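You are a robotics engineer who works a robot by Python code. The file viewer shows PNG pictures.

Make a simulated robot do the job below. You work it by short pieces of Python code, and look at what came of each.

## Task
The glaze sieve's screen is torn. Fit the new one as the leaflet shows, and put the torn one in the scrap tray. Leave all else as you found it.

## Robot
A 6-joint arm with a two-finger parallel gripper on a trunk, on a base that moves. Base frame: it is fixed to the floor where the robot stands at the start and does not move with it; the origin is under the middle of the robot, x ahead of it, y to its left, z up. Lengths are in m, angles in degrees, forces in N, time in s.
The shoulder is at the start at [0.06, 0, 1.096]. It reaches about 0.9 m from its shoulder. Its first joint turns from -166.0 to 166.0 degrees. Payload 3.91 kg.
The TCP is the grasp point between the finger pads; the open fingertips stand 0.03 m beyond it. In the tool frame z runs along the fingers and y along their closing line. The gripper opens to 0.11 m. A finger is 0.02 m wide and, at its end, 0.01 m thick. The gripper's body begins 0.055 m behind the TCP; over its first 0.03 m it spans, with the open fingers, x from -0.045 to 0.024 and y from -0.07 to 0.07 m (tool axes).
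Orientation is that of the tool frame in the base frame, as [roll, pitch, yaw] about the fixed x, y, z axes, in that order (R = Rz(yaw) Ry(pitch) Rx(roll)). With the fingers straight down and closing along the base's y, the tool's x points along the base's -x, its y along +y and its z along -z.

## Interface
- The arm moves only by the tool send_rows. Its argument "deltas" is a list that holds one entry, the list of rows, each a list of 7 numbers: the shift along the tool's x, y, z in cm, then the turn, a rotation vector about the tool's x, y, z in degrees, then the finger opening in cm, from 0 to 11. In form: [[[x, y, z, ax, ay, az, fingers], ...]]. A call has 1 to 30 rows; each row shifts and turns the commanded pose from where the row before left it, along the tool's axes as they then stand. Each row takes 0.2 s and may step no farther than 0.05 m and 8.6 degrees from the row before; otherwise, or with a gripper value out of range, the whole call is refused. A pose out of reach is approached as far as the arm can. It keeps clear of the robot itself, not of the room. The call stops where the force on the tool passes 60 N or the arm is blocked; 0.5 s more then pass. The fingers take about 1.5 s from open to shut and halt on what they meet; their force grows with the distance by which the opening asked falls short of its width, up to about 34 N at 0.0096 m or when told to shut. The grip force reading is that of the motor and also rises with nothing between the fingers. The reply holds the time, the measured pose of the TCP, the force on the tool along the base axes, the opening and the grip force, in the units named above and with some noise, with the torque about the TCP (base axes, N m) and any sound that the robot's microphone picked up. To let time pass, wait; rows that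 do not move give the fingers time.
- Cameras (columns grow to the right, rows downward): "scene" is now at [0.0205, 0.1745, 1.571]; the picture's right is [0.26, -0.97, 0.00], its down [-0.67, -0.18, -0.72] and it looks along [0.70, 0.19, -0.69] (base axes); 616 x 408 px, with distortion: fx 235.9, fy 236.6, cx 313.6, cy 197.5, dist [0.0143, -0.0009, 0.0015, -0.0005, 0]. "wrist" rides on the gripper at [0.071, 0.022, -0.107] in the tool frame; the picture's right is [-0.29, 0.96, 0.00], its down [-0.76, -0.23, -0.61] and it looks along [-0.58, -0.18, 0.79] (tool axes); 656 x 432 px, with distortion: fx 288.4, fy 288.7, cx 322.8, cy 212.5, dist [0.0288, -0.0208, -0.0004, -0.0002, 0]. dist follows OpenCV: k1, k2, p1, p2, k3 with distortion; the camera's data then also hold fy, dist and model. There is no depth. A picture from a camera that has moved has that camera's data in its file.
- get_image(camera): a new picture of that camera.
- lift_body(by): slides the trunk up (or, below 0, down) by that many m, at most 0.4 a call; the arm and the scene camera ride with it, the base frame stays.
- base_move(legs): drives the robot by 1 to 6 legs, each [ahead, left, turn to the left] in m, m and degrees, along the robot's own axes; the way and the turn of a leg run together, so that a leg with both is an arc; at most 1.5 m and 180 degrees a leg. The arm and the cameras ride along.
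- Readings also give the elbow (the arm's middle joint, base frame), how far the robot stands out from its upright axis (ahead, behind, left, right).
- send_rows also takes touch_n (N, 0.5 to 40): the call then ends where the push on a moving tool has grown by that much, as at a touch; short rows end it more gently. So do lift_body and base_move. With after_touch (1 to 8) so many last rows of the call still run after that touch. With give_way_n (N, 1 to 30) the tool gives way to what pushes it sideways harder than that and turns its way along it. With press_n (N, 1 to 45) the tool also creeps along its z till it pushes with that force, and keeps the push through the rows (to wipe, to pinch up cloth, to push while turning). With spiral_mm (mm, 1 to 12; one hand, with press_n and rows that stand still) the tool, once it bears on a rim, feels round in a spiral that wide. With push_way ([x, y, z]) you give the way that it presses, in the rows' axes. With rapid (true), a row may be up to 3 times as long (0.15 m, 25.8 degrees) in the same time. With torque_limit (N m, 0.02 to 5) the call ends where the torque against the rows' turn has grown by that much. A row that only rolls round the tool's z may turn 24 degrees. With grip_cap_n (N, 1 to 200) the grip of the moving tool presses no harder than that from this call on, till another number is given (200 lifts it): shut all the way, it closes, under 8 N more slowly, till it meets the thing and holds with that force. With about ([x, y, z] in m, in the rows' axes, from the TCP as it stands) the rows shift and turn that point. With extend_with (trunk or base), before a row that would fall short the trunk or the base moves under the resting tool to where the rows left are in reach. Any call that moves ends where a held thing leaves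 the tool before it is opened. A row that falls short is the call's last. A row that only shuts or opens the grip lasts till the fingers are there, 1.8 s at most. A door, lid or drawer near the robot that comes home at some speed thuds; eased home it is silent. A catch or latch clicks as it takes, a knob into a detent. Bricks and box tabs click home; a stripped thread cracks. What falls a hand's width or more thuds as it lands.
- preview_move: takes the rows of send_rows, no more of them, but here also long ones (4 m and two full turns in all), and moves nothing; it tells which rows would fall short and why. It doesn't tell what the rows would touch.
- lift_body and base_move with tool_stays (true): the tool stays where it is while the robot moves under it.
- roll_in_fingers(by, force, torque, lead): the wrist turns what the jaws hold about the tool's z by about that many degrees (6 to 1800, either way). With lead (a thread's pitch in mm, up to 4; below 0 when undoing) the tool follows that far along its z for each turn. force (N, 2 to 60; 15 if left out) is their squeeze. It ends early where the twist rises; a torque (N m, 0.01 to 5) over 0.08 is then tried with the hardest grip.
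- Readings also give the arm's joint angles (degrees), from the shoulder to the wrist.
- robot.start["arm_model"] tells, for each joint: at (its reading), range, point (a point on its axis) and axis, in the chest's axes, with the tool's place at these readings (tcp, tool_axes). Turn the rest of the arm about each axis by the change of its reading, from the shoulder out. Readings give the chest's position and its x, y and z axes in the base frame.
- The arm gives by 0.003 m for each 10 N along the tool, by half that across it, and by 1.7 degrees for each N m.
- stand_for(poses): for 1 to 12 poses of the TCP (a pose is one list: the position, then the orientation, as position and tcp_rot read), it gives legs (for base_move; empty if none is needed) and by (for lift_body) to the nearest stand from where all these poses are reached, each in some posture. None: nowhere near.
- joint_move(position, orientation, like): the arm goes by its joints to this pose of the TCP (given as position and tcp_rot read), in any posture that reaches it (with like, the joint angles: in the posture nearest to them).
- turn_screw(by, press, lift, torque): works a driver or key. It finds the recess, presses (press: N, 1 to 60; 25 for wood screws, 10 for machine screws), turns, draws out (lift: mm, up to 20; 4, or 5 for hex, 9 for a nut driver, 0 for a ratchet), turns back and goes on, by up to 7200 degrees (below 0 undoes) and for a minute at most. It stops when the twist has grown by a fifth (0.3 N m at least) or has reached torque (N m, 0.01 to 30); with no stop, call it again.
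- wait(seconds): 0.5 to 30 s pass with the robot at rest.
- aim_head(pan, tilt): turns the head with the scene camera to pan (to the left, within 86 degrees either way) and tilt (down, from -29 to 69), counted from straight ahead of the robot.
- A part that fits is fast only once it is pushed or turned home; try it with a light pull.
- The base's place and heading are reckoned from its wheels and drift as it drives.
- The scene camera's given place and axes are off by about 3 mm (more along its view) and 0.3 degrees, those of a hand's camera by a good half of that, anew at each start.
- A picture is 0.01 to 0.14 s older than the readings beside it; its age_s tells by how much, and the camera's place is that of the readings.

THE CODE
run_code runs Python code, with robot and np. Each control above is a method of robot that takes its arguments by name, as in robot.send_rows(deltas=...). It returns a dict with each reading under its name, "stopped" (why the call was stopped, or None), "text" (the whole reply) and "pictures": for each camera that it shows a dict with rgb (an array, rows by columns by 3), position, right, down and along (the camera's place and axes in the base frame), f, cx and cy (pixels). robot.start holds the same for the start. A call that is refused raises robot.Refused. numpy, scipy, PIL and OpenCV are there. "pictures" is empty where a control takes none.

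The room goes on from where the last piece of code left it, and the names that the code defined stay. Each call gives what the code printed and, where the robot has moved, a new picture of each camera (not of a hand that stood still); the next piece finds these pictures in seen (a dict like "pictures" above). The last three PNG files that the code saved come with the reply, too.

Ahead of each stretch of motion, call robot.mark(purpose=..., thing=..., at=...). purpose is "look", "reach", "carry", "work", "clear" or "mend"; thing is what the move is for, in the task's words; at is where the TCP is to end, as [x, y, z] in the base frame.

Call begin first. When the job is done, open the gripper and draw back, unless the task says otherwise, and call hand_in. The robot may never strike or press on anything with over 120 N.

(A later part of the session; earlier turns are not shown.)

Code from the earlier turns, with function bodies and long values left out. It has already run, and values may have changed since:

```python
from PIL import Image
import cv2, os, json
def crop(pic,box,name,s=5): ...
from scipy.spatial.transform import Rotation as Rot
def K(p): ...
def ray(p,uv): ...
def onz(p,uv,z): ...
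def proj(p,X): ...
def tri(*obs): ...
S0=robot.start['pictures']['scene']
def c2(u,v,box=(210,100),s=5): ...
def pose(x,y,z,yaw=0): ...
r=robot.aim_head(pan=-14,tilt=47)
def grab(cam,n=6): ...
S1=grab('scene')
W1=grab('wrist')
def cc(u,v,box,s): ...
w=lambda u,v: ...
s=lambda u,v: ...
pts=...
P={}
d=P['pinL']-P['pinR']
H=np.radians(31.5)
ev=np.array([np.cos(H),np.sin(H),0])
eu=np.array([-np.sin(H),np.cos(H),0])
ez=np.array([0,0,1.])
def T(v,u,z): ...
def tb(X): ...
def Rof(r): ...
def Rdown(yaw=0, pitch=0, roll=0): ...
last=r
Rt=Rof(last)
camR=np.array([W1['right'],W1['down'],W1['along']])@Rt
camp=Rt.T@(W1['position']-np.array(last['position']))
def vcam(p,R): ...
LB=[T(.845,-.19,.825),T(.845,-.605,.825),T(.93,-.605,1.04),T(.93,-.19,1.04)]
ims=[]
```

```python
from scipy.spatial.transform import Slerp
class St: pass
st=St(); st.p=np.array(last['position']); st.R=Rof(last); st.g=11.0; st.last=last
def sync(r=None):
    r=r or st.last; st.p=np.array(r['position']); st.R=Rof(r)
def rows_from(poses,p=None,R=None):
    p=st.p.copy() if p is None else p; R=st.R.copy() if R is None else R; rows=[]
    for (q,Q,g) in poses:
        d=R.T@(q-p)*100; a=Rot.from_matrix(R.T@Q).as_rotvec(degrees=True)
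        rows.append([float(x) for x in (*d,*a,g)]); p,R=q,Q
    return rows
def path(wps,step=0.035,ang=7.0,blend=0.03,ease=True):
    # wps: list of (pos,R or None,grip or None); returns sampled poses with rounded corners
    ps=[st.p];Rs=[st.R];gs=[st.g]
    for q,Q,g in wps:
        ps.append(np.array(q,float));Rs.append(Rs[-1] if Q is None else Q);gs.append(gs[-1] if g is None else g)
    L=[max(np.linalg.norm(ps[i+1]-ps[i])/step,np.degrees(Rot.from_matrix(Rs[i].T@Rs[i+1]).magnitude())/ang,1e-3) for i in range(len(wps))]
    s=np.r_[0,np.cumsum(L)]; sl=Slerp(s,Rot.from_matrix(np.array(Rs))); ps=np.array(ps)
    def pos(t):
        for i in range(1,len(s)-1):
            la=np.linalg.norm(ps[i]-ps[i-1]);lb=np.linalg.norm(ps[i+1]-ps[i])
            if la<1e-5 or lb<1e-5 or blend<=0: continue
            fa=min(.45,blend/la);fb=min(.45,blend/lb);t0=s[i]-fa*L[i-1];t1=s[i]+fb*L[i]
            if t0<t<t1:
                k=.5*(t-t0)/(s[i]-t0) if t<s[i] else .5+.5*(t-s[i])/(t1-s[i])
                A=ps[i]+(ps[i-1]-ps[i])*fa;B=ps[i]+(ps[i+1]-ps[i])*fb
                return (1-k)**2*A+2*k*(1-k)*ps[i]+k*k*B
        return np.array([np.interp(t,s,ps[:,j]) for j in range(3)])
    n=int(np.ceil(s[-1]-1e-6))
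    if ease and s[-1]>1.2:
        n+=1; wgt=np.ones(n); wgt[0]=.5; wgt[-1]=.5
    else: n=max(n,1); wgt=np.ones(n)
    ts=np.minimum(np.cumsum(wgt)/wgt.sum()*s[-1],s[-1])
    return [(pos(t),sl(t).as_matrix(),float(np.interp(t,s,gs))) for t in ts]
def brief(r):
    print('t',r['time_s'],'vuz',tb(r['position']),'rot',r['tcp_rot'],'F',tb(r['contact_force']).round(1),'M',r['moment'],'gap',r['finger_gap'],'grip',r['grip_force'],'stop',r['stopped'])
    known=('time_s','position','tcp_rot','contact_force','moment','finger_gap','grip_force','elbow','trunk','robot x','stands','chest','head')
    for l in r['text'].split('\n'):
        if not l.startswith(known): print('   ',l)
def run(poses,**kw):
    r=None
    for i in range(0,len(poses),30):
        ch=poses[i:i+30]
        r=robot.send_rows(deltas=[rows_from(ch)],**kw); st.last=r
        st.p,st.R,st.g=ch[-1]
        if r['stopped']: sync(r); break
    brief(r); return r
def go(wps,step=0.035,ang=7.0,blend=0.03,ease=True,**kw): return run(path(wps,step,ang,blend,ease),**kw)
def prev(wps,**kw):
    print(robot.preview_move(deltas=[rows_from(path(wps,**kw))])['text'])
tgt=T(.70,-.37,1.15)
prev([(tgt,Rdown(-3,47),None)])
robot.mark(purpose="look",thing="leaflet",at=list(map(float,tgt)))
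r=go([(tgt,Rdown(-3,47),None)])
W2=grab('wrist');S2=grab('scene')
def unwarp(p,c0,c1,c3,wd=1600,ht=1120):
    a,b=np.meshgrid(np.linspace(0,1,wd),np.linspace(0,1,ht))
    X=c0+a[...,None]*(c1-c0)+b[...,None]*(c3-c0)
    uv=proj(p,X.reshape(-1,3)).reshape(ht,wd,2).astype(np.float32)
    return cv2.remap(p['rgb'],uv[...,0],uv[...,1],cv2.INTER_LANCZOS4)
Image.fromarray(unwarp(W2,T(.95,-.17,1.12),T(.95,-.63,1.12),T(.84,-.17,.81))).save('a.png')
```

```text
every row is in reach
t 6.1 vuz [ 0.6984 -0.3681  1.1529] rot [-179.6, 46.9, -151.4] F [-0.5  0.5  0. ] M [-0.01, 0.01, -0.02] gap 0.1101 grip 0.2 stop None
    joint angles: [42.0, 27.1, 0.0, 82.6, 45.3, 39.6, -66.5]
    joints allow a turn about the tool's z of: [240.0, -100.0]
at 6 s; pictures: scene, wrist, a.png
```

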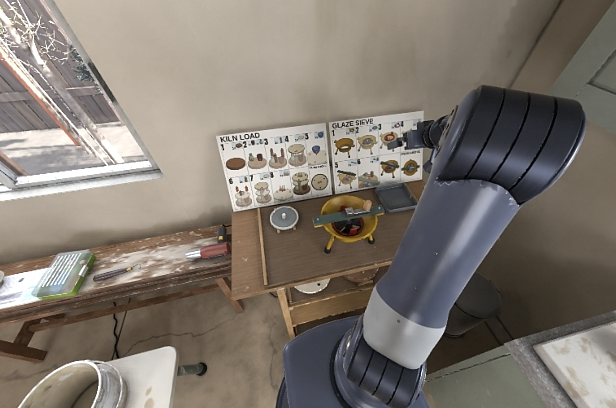

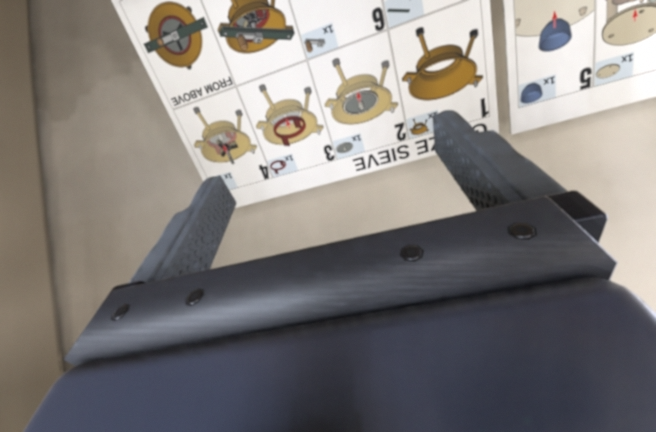

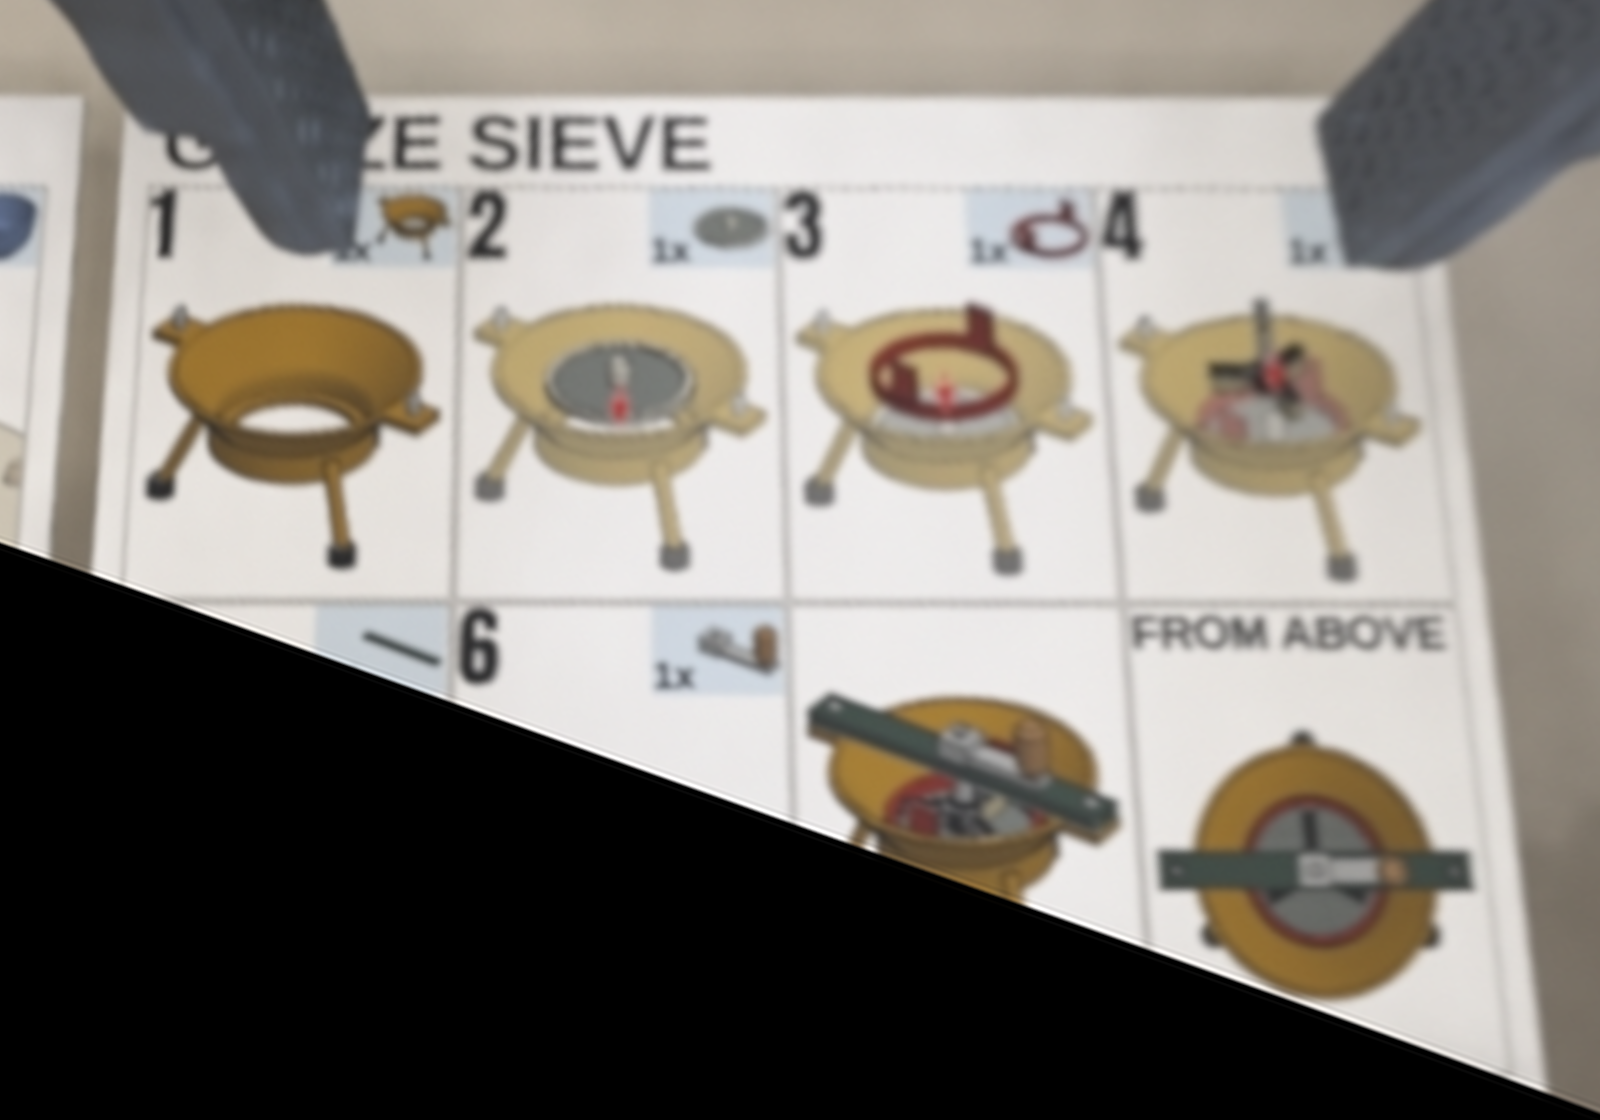

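```python
tgt=T(.619,-.175,1.085)
prev([(tgt,Rdown(-90),5.0)])
robot.mark(purpose="reach",thing="crank",at=list(map(float,T(.619,-.16,.99))))
r=go([(tgt,Rdown(-90),5.0)],ang=8)
W3=grab('wrist');S3=grab('scene')
crop(W3,(180,0,520,240),'a.png',5)
```

```text
every row is in reach
t 10.0 vuz [ 0.6179 -0.1767  1.085 ] rot [-179.9, 0.1, 121.7] F [-0.1 -0.6  0.3] M [0.01, 0.02, -0.01] gap 0.0499 grip 0.0 stop None
    joint angles: [15.9, 23.1, 0.0, 88.5, -0.2, 68.4, 74.4]
    joints allow a turn about the tool's z of: [90.0, -240.0]
at 10 s; pictures: scene, wrist, a.png
```

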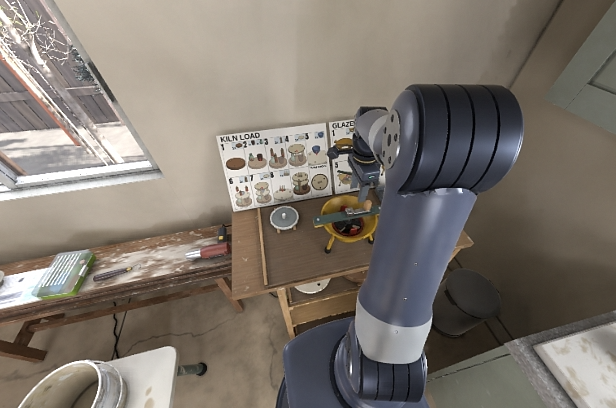

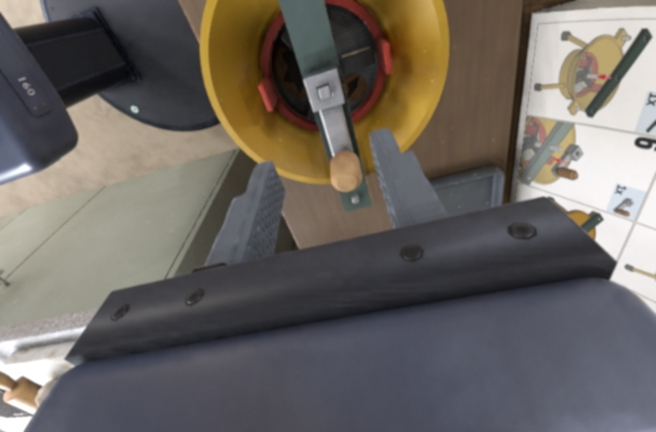

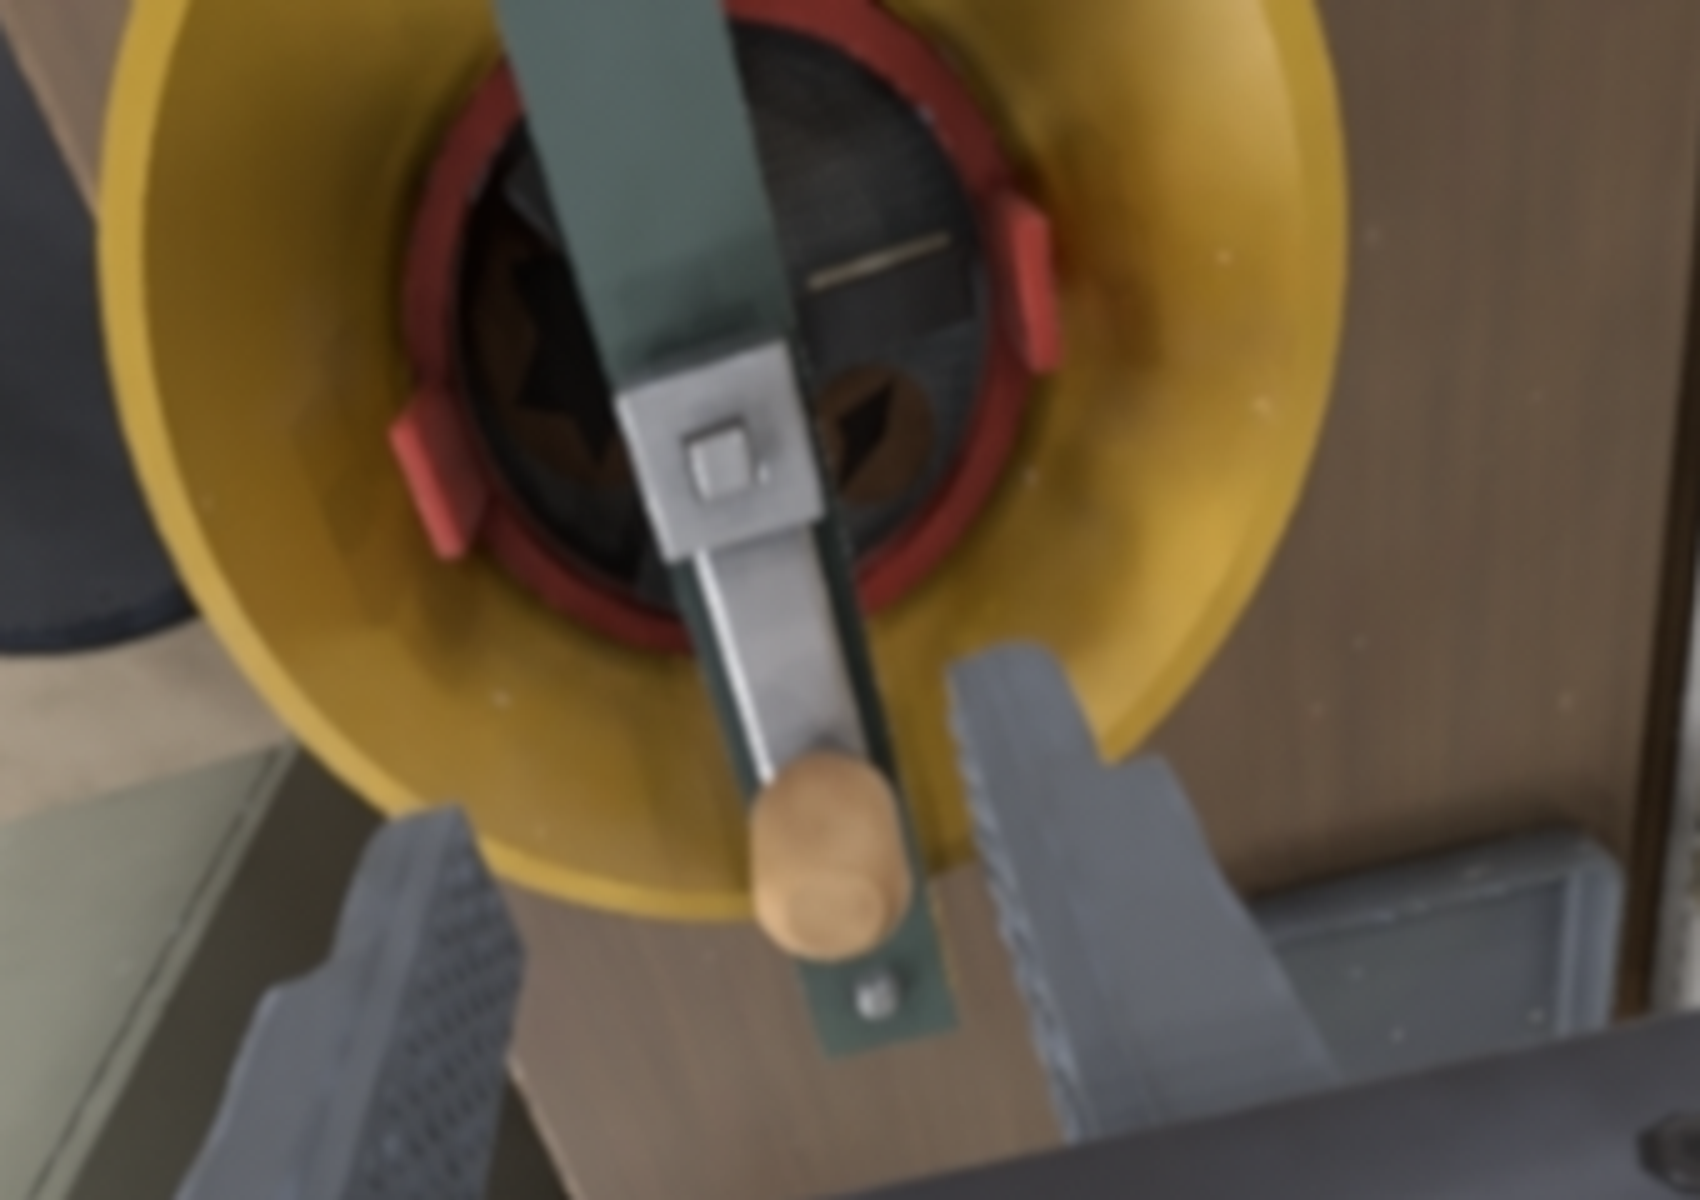

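```python
w3=lambda u,v:(W3,cc(u,v,(180,0),5))
pts={'shaft':(w(690,530),w3(720,465)),'hubLN':(w(744,444),w3(616,397)),'hubLF':(w(758,570),w3(785,341)),'hubRF':(w(628,606),w3(822,513)),'hubRN':(w(608,474),w3(668,559)),
'pinR':(w(150,655),w3(876,1002)),'knobtop':(w(380,675),w3(835,912)),'tabN':(w(617,197),w3(428,492)),'tabF':(w(675,697),w3(1040,290)),
'barRN':(w(70,600),w3(829,1060)),'barRF':(w(112,722),w3(959,1026)),'speckbowl':(w(378,227),w3(501,697)),'brushF':(w(612,596),w3(879,262))}
for k,o in pts.items():
    X,e=tri(*o);P[k]=X;print(k,tb(X),e)
def topview(p,z,v0,v1,u0,u1,res=0.0002,grid=0.01,name=None):
    # image: up = +v, left = +u
    us=np.arange(u1,u0,-res);vs=np.arange(v1,v0,-res)
    U,V=np.meshgrid(us,vs);X=V[...,None]*ev+U[...,None]*eu+z*ez
    uv=proj(p,X.reshape(-1,3)).reshape(len(vs),len(us),2).astype(np.float32)
    im=cv2.remap(p['rgb'],uv[...,0],uv[...,1],cv2.INTER_CUBIC).copy()
    if grid:
        ov=im.copy()
        for k in range(int(np.ceil(u0/grid)),int(np.floor(u1/grid))+1):
            x=int(round((u1-k*grid)/res));cv2.line(ov,(x,0),(x,im.shape[0]),(0,255,255),1)
        for k in range(int(np.ceil(v0/grid)),int(np.floor(v1/grid))+1):
            y=int(round((v1-k*grid)/res));cv2.line(ov,(0,y),(im.shape[1],y),(0,255,255),1)
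        im=cv2.addWeighted(im,.7,ov,.3,0)
        for k in range(int(np.ceil(u0/grid)),int(np.floor(u1/grid))+1):
            x=int(round((u1-k*grid)/res));cv2.putText(im,'%d'%round(k*grid*1000),(x+2,12),0,.4,(255,255,255),1)
        for k in range(int(np.ceil(v0/grid)),int(np.floor(v1/grid))+1):
            y=int(round((v1-k*grid)/res));cv2.putText(im,'%d'%round(k*grid*1000),(2,y-2),0,.4,(255,255,255),1)
    if name: Image.fromarray(im).save(name)
    return im
crop(S3,(310,90,400,250),'c.png',8)
a=topview(W1,.825,.45,.9,-.65,.3,res=.0006,grid=.05,name='a.png')
a=topview(S2,.825,.45,.9,-.65,.3,res=.0006,grid=.05,name='b.png')
```

```text
shaft [ 0.6204 -0.1614  0.9727] [0.0012, 0.0012]
hubLN [ 0.6086 -0.1493  0.9691] [0.001, 0.001]
hubLF [ 0.6335 -0.149   0.9693] [0.0015, 0.0015]
hubRF [ 0.6332 -0.1738  0.9686] [0.0008, 0.0008]
hubRN [ 0.6081 -0.1741  0.9658] [0.0014, 0.0014]
pinR [ 0.6199 -0.2716  0.9577] [0.0013, 0.0013]
knobtop [ 0.6208 -0.2239  0.9988] [0.001, 0.001]
tabN [ 0.5681 -0.1611  0.9348] [0.0013, 0.0013]
tabF [ 0.6741 -0.1613  0.9313] [0.0015, 0.0015]
barRN [ 0.6063 -0.2853  0.9535] [0.0023, 0.0023]
barRF [ 0.6344 -0.286   0.9522] [0.0015, 0.0015]
speckbowl [ 0.5621 -0.2052  0.919 ] [0.0009, 0.0009]
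brushF [ 0.6568 -0.1621  0.8917] [0.0054, 0.0054]
at 10 s; pictures: c.png, a.png, b.png
```

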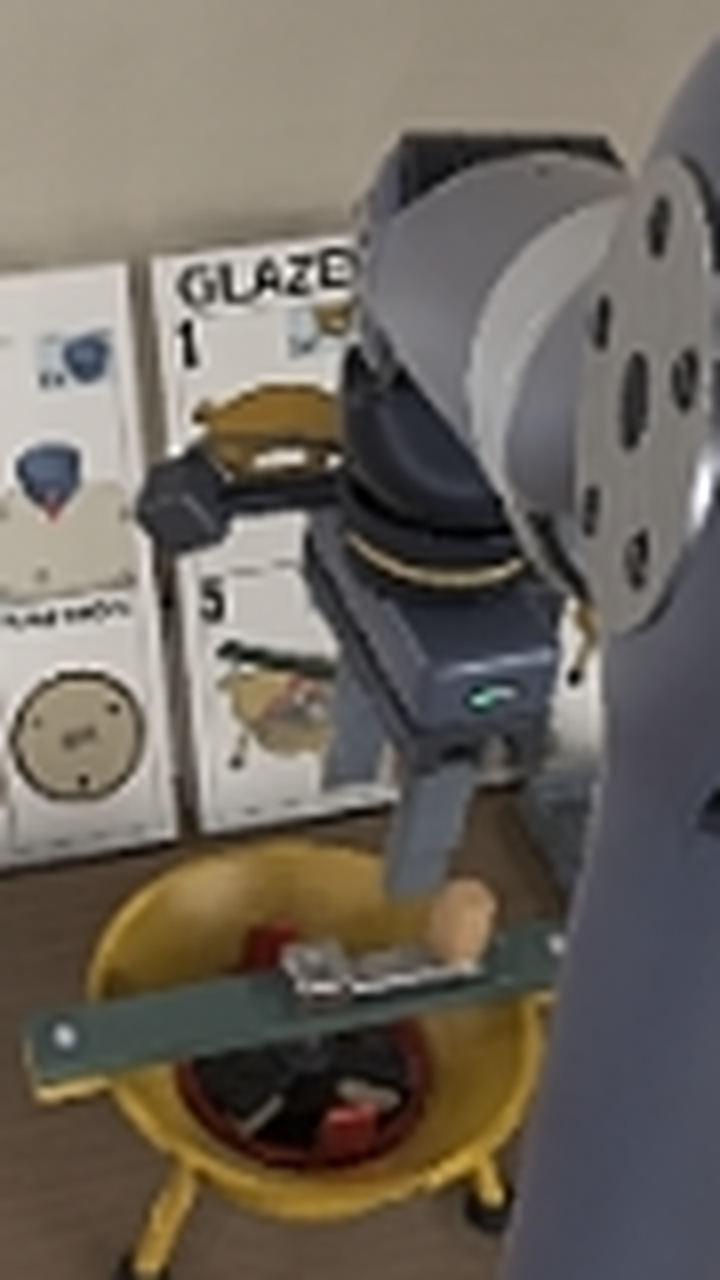

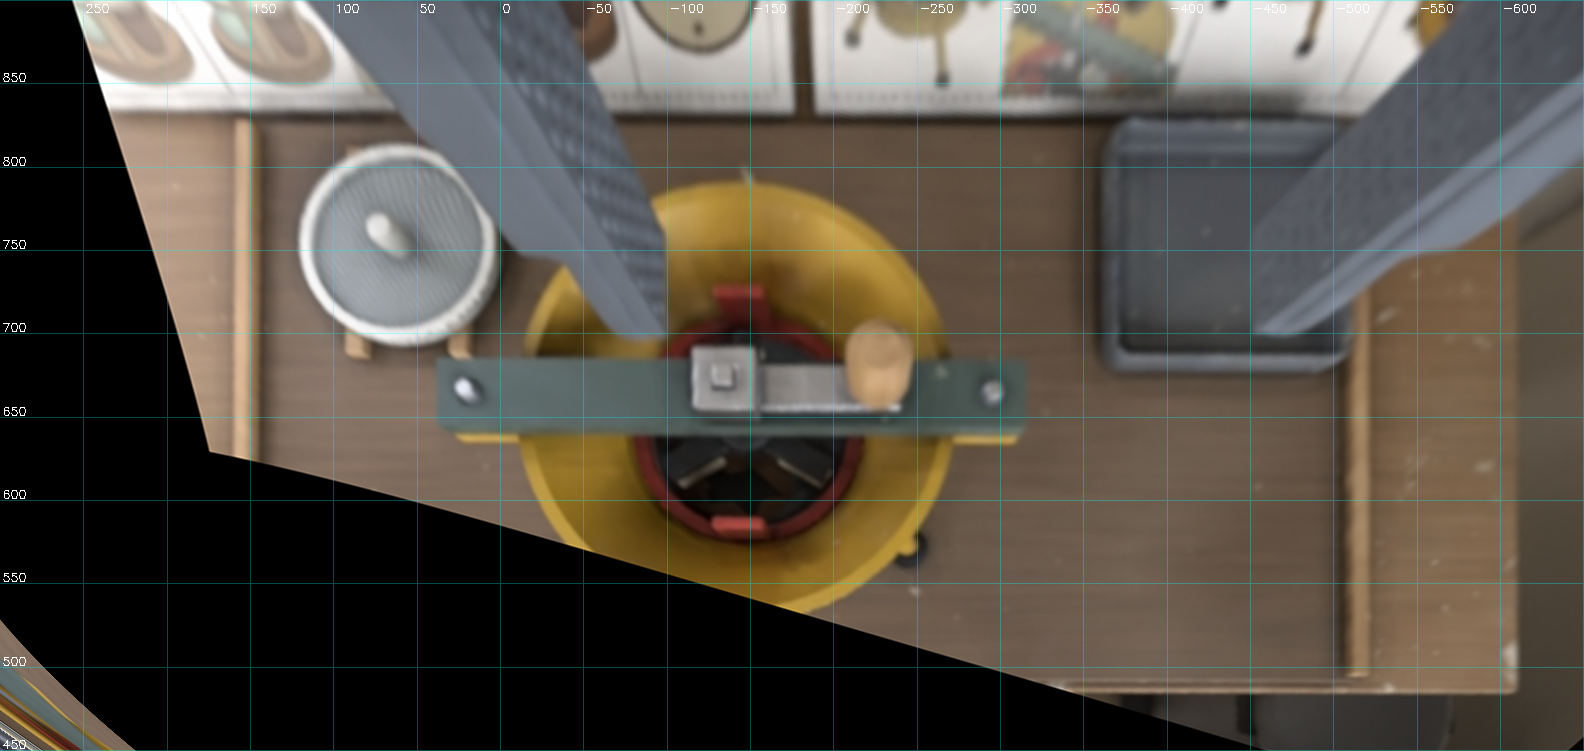

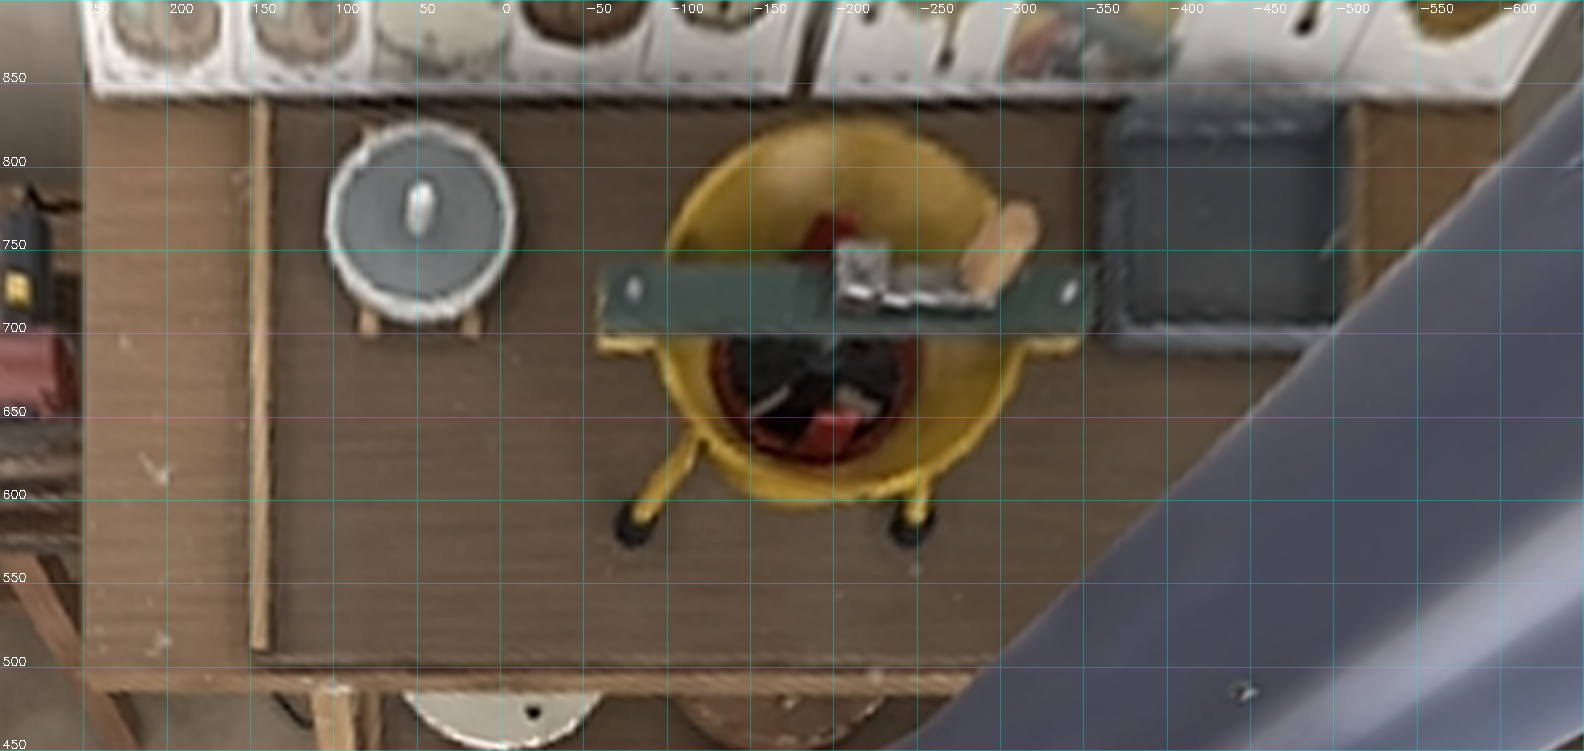

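```python
def obs(cam='wrist',n=6):
    ps=[];rs=[]
    for i in range(n):
        r=robot.get_image(camera=cam); ps.append(r['pictures'][cam]); rs.append(r)
    p=dict(ps[-1]); p['rgb']=np.clip(np.mean([q['rgb'].astype(float) for q in ps],0)+.5,0,255).astype(np.uint8)
    for k in ['position','right','down','along']: p[k]=np.mean([q[k] for q in ps],0)
    if 'position' in rs[0]:
        p['tcp']=np.mean([q['position'] for q in rs],0); p['R']=Rot.from_matrix([Rof(q) for q in rs]).mean().as_matrix()
        p['F']=np.mean([q['contact_force'] for q in rs],0); p['M']=np.mean([q['moment'] for q in rs],0)
    return p
def ypr(R):
    return Rot.from_matrix(np.array([ev,eu,ez])@R@Rdown(0).T@np.array([ev,eu,ez]).T).as_euler('zyx',degrees=True)
r=go([(T(.621,-.161,1.015),Rdown(-90),4.2)],step=.025)
W4=obs()
print(W4.keys())
if 'tcp' in W4: print(tb(W4['tcp']),ypr(W4['R']),W4['F'])
crop(W4,(180,0,520,260),'a.png',5)
```

```text
t 11.6 vuz [ 0.6205 -0.162   1.016 ] rot [179.9, 0.4, 121.8] F [0.1 0.3 0.5] M [0.01, 0.0, 0.0] gap 0.0418 grip 0.0 stop None
    joint angles: [13.8, 29.0, 0.0, 93.8, -0.3, 56.9, 76.6]
    joints allow a turn about the tool's z of: [90.0, -250.0]
dict_keys(['position', 'right', 'down', 'along', 'f', 'cx', 'cy', 'fy', 'dist', 'model', 'age_s', 'rgb'])
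at 12 s; pictures: scene, wrist, a.png
```

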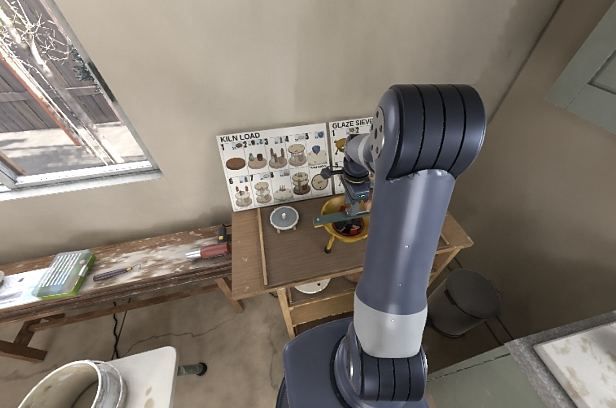

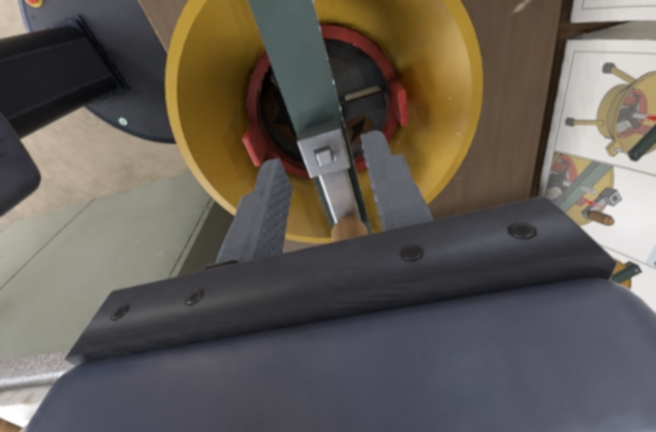

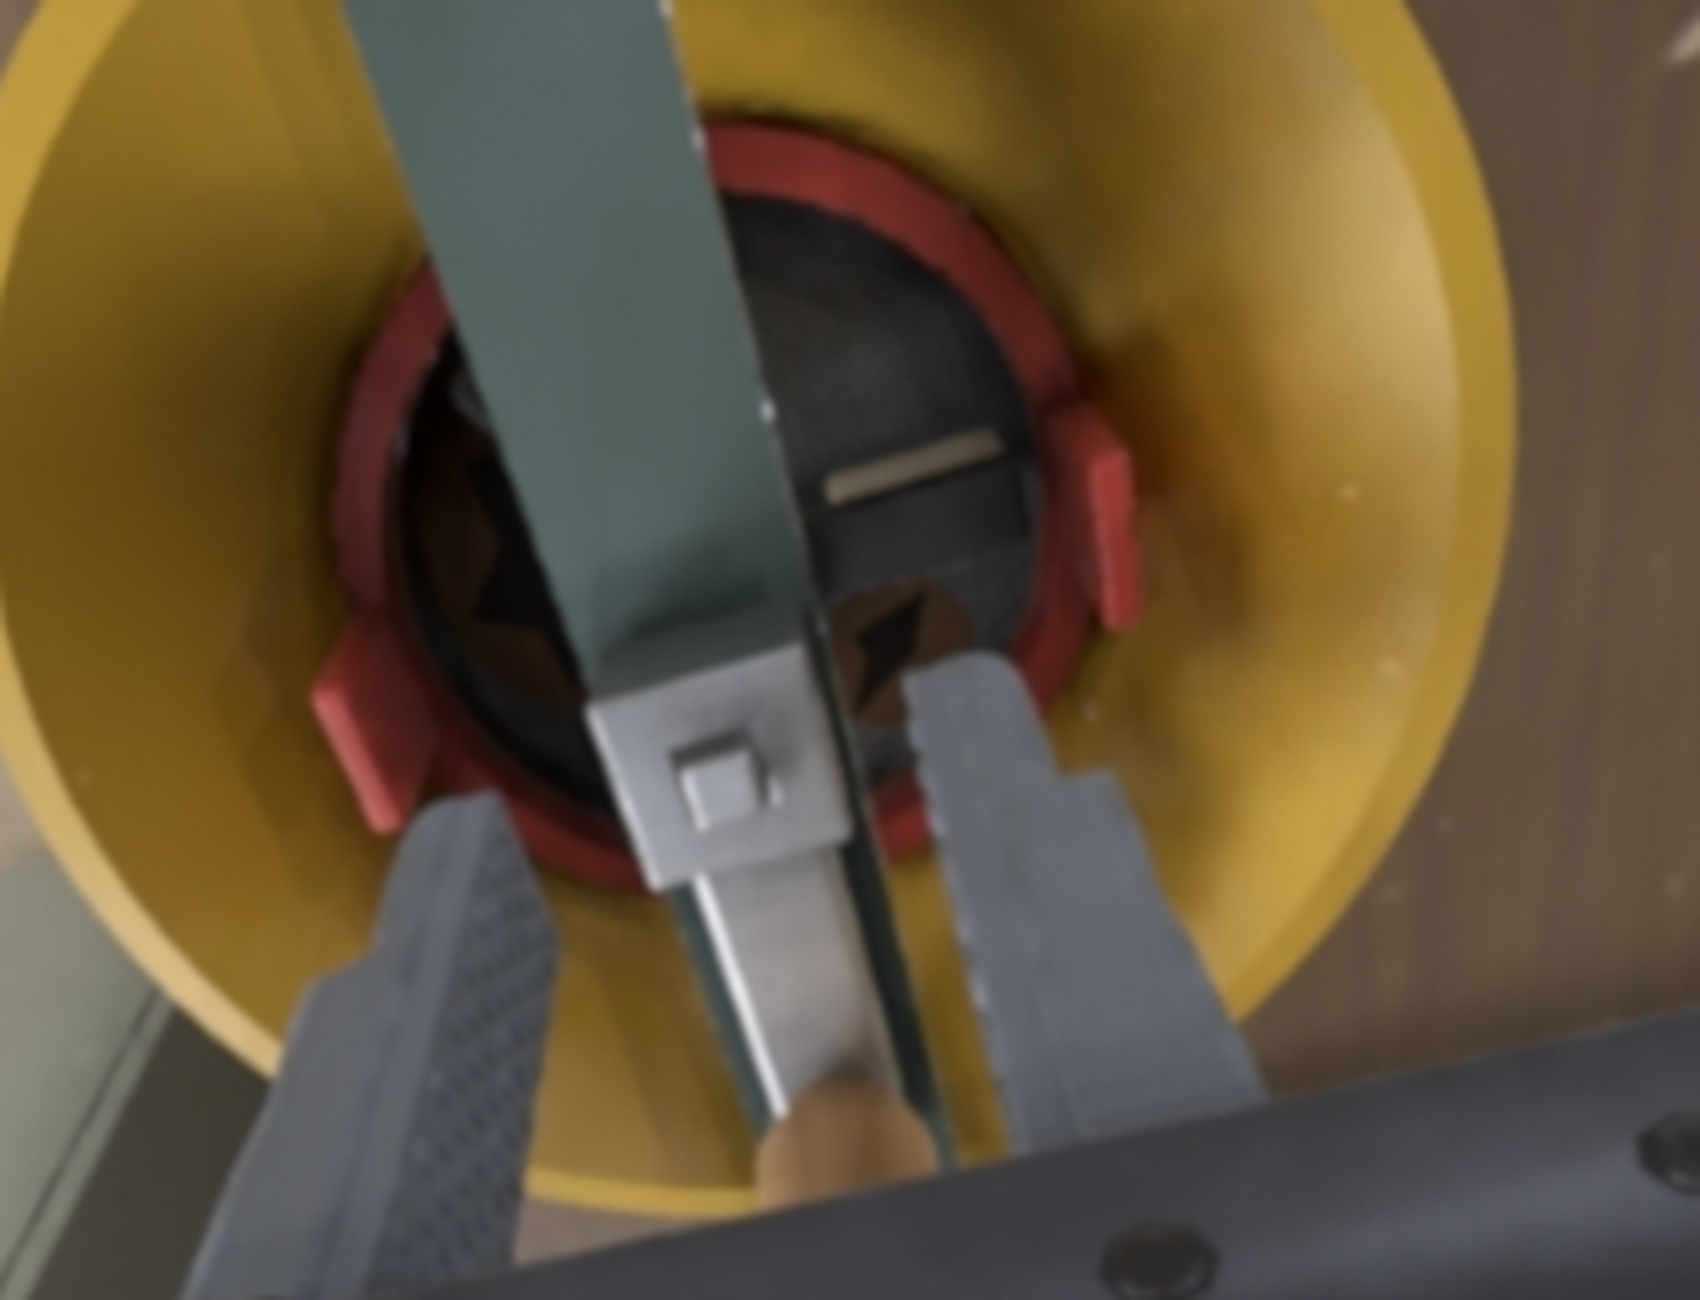

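```python
rs=[robot.get_image(camera='wrist') for i in range(5)]
print(rs[0].keys()); print(rs[0]['text'])
for q in rs: print(q['pictures']['wrist']['position'],q['pictures']['wrist']['along'])
def camtool(p):
    Rc=np.array([p['right'],p['down'],p['along']]); R=Rc.T@camR
    return R
w4=lambda u,v:(W4,cc(u,v,(180,0),5))
v0=vcam(np.zeros(3),np.eye(3))
for n,uv,y in [('L near',cc(498,793,(180,0),5),-.0209),('L far',cc(560,935,(180,0),5),-.0209),('R near',cc(901,677,(180,0),5),.0209),('L near',cc(460,803,(180,0),5),-.025),('L far',cc(525,950,(180,0),5),-.025),('R near',cc(948,665,(180,0),5),.025),('R near',cc(815,575,(270,0),5),.055),('R far',cc(830,765,(270,0),5),.055)]:
    print(n,y,onz(v0,uv,.03))
crop(W1,(130,160,260,290),'a.png',8)
for k,o in {'shaft':w4(722,787),'hubLN':w4(586,707),'hubLF':w4(803,643),'hubRF':w4(850,832),'hubRN':w4(655,892),'tabN':w4(357,760),'tabF':w4(1117,538),'speckbowl':None}.items():
    if o: pts[k]=pts[k]+(o,); X,e=tri(*pts[k]); print(k,tb(X),e, tb(tri(*pts[k][1:])[0]))
```

```text
dict_keys(['stopped', 'text', 'taken', 'pictures'])
taken
[0.5952 0.26   1.1237] [ 0.1607 -0.5899 -0.7913]
[0.5952 0.26   1.1237] [ 0.1607 -0.5899 -0.7913]
[0.5952 0.26   1.1237] [ 0.1607 -0.5899 -0.7913]
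[0.5952 0.26   1.1237] [ 0.1607 -0.5899 -0.7913]
[0.5952 0.26   1.1237] [ 0.1607 -0.5899 -0.7913]
L near -0.0209 [ 0.0127 -0.0207  0.03  ]
L far -0.0209 [-0.0055 -0.0207  0.03  ]
R near 0.0209 [0.0129 0.022  0.03  ]
L near -0.025 [ 0.0128 -0.025   0.03  ]
L far -0.025 [-0.0062 -0.0252  0.03  ]
R near 0.025 [0.0128 0.0267 0.03  ]
R near 0.055 [0.0127 0.0569 0.03  ]
R far 0.055 [-0.0076  0.0571  0.03  ]
shaft [ 0.6213 -0.1619  0.9726] [0.0021, 0.0005, 0.0018] [ 0.6221 -0.1625  0.9731]
hubLN [ 0.6092 -0.1497  0.9691] [0.0018, 0.0004, 0.0015] [ 0.6099 -0.1503  0.9695]
hubLF [ 0.6343 -0.1494  0.9693] [0.0024, 0.0006, 0.0018] [ 0.6352 -0.15    0.97  ]
hubRF [ 0.634  -0.1742  0.9686] [0.0016, 0.0003, 0.0016] [ 0.6346 -0.1742  0.97  ]
hubRN [ 0.6087 -0.1748  0.9676] [0.0025, 0.0006, 0.0023] [ 0.6108 -0.1728  0.9743]
tabN [ 0.5685 -0.1615  0.935 ] [0.0019, 0.0006, 0.0012] [ 0.5694 -0.162   0.9357]
tabF [ 0.6747 -0.1618  0.9327] [0.0027, 0.0004, 0.0023] [ 0.6746 -0.1602  0.9405]
at 12 s; pictures: a.png
```

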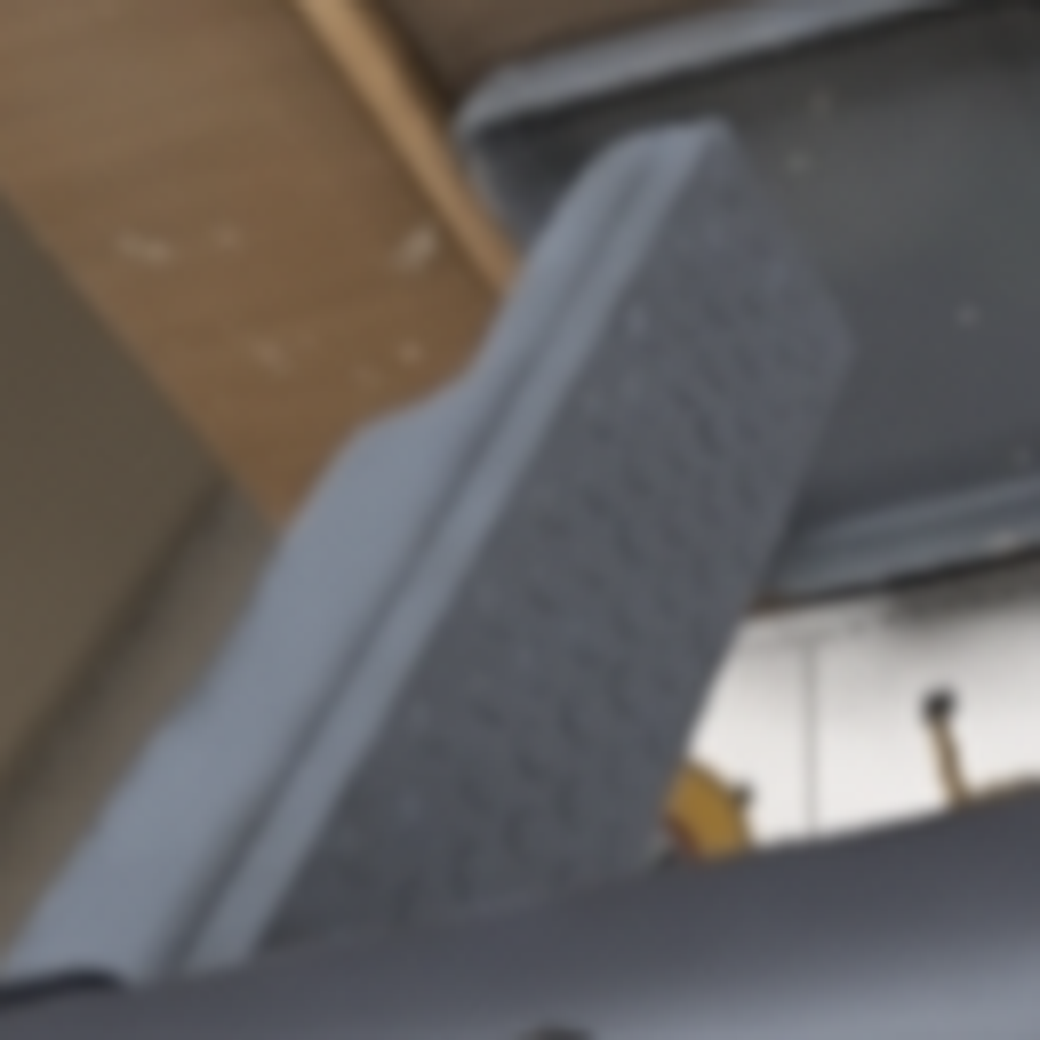

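```python
from scipy.optimize import least_squares
# nominal mount from logged readings
log=[([0.6215,0.1063,1.1489],[179.9,-0.2,-148.0],W1),(T(.6984,-.3681,1.1529),[-179.6,46.9,-151.4],W2),(T(.6179,-.1767,1.085),[-179.9,.1,121.7],W3),(T(.6205,-.162,1.016),[179.9,.4,121.8],W4)]
cs=[];Rs_=[]
for p_,e_,W in log:
    R=Rot.from_euler('xyz',e_,degrees=True).as_matrix()
    cs.append(R.T@(W['position']-p_)); Rs_.append(np.array([W['right'],W['down'],W['along']])@R); print(cs[-1],Rs_[-1].ravel())
camp=np.mean(cs,0); camR=Rot.from_matrix(Rs_).mean().as_matrix(); print(camp,camR)
def toolpose(p):
    R=np.array([p['right'],p['down'],p['along']]).T@camR; R=Rot.from_matrix(R).as_matrix()
    return np.array(p['position'])-R@camp,R
fing=[(cc(498,793,(180,0),5),1,-.0209),(cc(560,935,(180,0),5),-1,-.0209),(cc(901,677,(180,0),5),1,.0209),(cc(460,803,(180,0),5),1,-.025),(cc(525,950,(180,0),5),-1,-.025),(cc(948,665,(180,0),5),1,.025),(cc(815,575,(270,0),5),1,.055),(cc(830,765,(270,0),5),-1,.055),(cc(722,120,(130,160),8),1,-.055),(cc(852,345,(130,160),8),-1,-.055)]
def fixcam(p,x):
    q=dict(p); Rc=np.array([p['right'],p['down'],p['along']]); R=Rc.T@camR
    q['position']=np.array(p['position'])+R@x[:3]
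    q['right'],q['down'],q['along']=camR@(R@Rot.from_rotvec(x[3:6]).as_matrix()).T
    return q
pts['speckA']=(w3(1224,258),w4(1349,492)); pts['speckB']=(w3(1262,405),w4(1390,668)); pts['speckC']=(w3(1030,476),w4(1092,710),w(507,685))
def bundle(keys,usef=True):
    X0=np.array([tri(*pts[k])[0] for k in keys]); v0=vcam(np.zeros(3),np.eye(3))
    def res(x):
        out=[x[:3]/.0017,x[3:6]/np.radians(.17),[(x[6]-.01)/.001,x[7]/.001,x[8]/.0005]]
        for i,k in enumerate(keys):
            for p,uv in pts[k]: out.append((proj(fixcam(p,x),x[9+3*i:12+3*i])[0]-uv)/.5)
        if usef:
            q=fixcam(v0,x)
            for uv,sx,y in fing: out.append((proj(q,[sx*x[6],y+np.sign(y)*x[8],.03+x[7]])[0]-uv)/.8)
        return np.concatenate(out)
    s_=least_squares(res,np.r_[np.zeros(6),.01,0,0,X0.ravel()],x_scale=.001)
    print('cam dt mm',s_.x[:3]*1000,'drot',np.degrees(s_.x[3:6]),'finger',s_.x[6:9],'rms',np.sqrt(np.mean(s_.fun**2)))
    for i,k in enumerate(keys): P[k]=s_.x[9+3*i:12+3*i]; print(k,tb(P[k]))
    return s_.x[:6]
keys=[k for k in pts if k!='brushF']
bundle(keys,False); cx_=bundle(keys)
print(tb(toolpose(W4)[0]),ypr(toolpose(W4)[1]))
```

```text
[ 0.0721  0.0212 -0.1063] [-0.2899  0.957   0.0018 -0.7597 -0.2289 -0.6087 -0.5821 -0.1779  0.7935]
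[ 0.0715  0.0203 -0.1067] [-0.2891  0.9573 -0.0017 -0.759  -0.2303 -0.609  -0.5833 -0.1749  0.7932]
[ 0.0712  0.0199 -0.1082] [-0.2907  0.9568 -0.0013 -0.7596 -0.2315 -0.6078 -0.5818 -0.1758  0.7941]
[ 0.0718  0.0234 -0.1082] [-0.2904  0.9569 -0.0006 -0.7608 -0.2313 -0.6065 -0.5805 -0.1757  0.7951]
[ 0.0717  0.0212 -0.1073] [[-0.29    0.957  -0.0004]
 [-0.7598 -0.2305 -0.608 ]
 [-0.5819 -0.176   0.794 ]]
cam dt mm [-1.0804 -3.9954 -0.3161] drot [-0.5829 -0.0216  0.3293] finger [ 0.01  0.   -0.  ] rms 1.0285978539077143
shaft [ 0.62   -0.1627  0.9756]
hubLN [ 0.6082 -0.1505  0.9724]
hubLF [ 0.633  -0.1504  0.9726]
hubRF [ 0.6324 -0.175   0.9713]
hubRN [ 0.6076 -0.1753  0.9709]
pinR [ 0.6185 -0.2716  0.961 ]
knobtop [ 0.6194 -0.2247  1.0016]
tabN [ 0.5683 -0.1617  0.9385]
tabF [ 0.6732 -0.1629  0.9367]
barRN [ 0.6049 -0.2851  0.9566]
barRF [ 0.6327 -0.286   0.9556]
speckbowl [ 0.5621 -0.2054  0.9227]
speckA [ 0.7025 -0.1673  0.9342]
speckB [ 0.7042 -0.1884  0.943 ]
speckC [ 0.6706 -0.1985  0.9108]
cam dt mm [-3.3263 -1.4226  1.0426] drot [-0.1001  0.0785  0.425 ] finger [ 0.0095 -0.0006  0.0006] rms 1.322144733326934
shaft [ 0.6212 -0.1636  0.9763]
hubLN [ 0.6095 -0.1516  0.9732]
hubLF [ 0.6339 -0.1515  0.9734]
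hubRF [ 0.6334 -0.1758  0.9721]
hubRN [ 0.6088 -0.1761  0.9717]
pinR [ 0.6191 -0.2711  0.9627]
knobtop [ 0.6202 -0.2245  1.0032]
tabN [ 0.5697 -0.1628  0.9397]
tabF [ 0.6734 -0.1639  0.9377]
barRN [ 0.6057 -0.2846  0.9583]
barRF [ 0.6331 -0.2854  0.9573]
speckbowl [ 0.5632 -0.2058  0.9252]
speckA [ 0.7028 -0.1689  0.9333]
speckB [ 0.7045 -0.19    0.9419]
speckC [ 0.6707 -0.1993  0.9117]
[ 0.6227 -0.1616  1.0167] [-89.7207  -0.1437  -0.3   ]
at 12 s; pictures: none, as the robot has not moved
```

```python
def shiftcam(p,y):
    q=dict(p); tp,R=toolpose(p); dR=Rot.from_rotvec(y[3:6]).as_matrix()
    q['position']=tp+y[:3]+dR@(p['position']-tp)
    for k in ['right','down','along']: q[k]=dR@p[k]
    return q
VW={}
def bundle(keys,sp=.0007,sr=.1,verbose=True):
    views=[]
    for k in keys:
        for p,uv in pts[k]:
            if not any(p is q for q in views): views.append(p)
    nv=len(views); o=9+6*nv
    X0=np.array([tri(*pts[k])[0] for k in keys]); v0=vcam(np.zeros(3),np.eye(3))
    idx={k:[[p is q for q in views].index(True) for p,uv in pts[k]] for k in keys}
    def res(x):
        out=[x[:3]/.0017,x[3:6]/np.radians(.2),[(x[6]-.01)/.001,x[7]/.001,x[8]/.0005]]; cams=[]
        for j in range(nv):
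            y=x[9+6*j:15+6*j]; out+=[y[:3]/sp,y[3:]/np.radians(sr)]; cams.append(fixcam(shiftcam(views[j],y),x))
        for i,k in enumerate(keys):
            for j,(p,uv) in zip(idx[k],pts[k]): out.append((proj(cams[j],x[o+3*i:o+3+3*i])[0]-uv)/.5)
        q=fixcam(v0,x)
        for uv,sx,y in fing: out.append((proj(q,[sx*x[6],y+np.sign(y)*x[8],.03+x[7]])[0]-uv)/.8)
        return np.concatenate(out)
    s_=least_squares(res,np.r_[np.zeros(6),.01,0,0,np.zeros(6*nv),X0.ravel()],x_scale=.001); x=s_.x
    print('cam dt mm',x[:3]*1000,'drot',np.degrees(x[3:6]),'finger',x[6:9],'rms',np.sqrt(np.mean(s_.fun**2)))
    for j in range(nv):
        y=x[9+6*j:15+6*j]; VW[id(views[j])]=y; tp,R=toolpose(shiftcam(views[j],y))
        print(' view',j,(tb(y[:3])*1000).round(1),np.degrees(y[3:]).round(2),'tcp',tb(tp),ypr(R).round(2))
    for i,k in enumerate(keys):
        P[k]=x[o+3*i:o+3+3*i]
        if verbose: print(k,tb(P[k]))
    return x[:6]
cx_=bundle(keys)
def C(p):
    return fixcam(shiftcam(p,VW.get(id(p),np.zeros(6))),cx_)
a=topview(C(W4),P['hubLN'][2],.59,.65,-.24,-.12,res=.0001,grid=.01,name='a.png')
```

```text
cam dt mm [-3.0671 -1.0158  1.6939] drot [ 0.1751 -0.069  -0.1181] finger [ 0.0096 -0.0006  0.0005] rms 0.6142275492399123
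 view 0 [ 0.4 -0.2  0.3] [-0.   -0.04  0.  ] tcp [ 0.5854 -0.2345  1.1482] [ 0.51  0.16 -0.06]
 view 1 [ 0.7  0.4 -0. ] [ 0.03 -0.01 -0.01] tcp [ 0.6174 -0.1768  1.0858] [-89.86   0.03  -0.07]
 view 2 [-1.1 -0.2 -0.2] [-0.01  0.02 -0.  ] tcp [ 0.6217 -0.1619  1.0165] [-89.72  -0.13  -0.3 ]
shaft [ 0.6211 -0.1636  0.9768]
hubLN [ 0.6094 -0.1517  0.9738]
hubLF [ 0.6337 -0.1514  0.9739]
hubRF [ 0.6334 -0.1756  0.9726]
hubRN [ 0.609  -0.1762  0.9722]
pinR [ 0.6207 -0.2714  0.9623]
knobtop [ 0.6214 -0.2246  1.0025]
tabN [ 0.5698 -0.1634  0.9406]
tabF [ 0.6729 -0.1635  0.9382]
barRN [ 0.6074 -0.285   0.9579]
barRF [ 0.6349 -0.2856  0.9569]
speckbowl [ 0.5641 -0.2066  0.925 ]
speckA [ 0.7021 -0.1682  0.9336]
speckB [ 0.7042 -0.1892  0.9418]
speckC [ 0.6705 -0.1988  0.9124]
at 12 s; pictures: a.png
```

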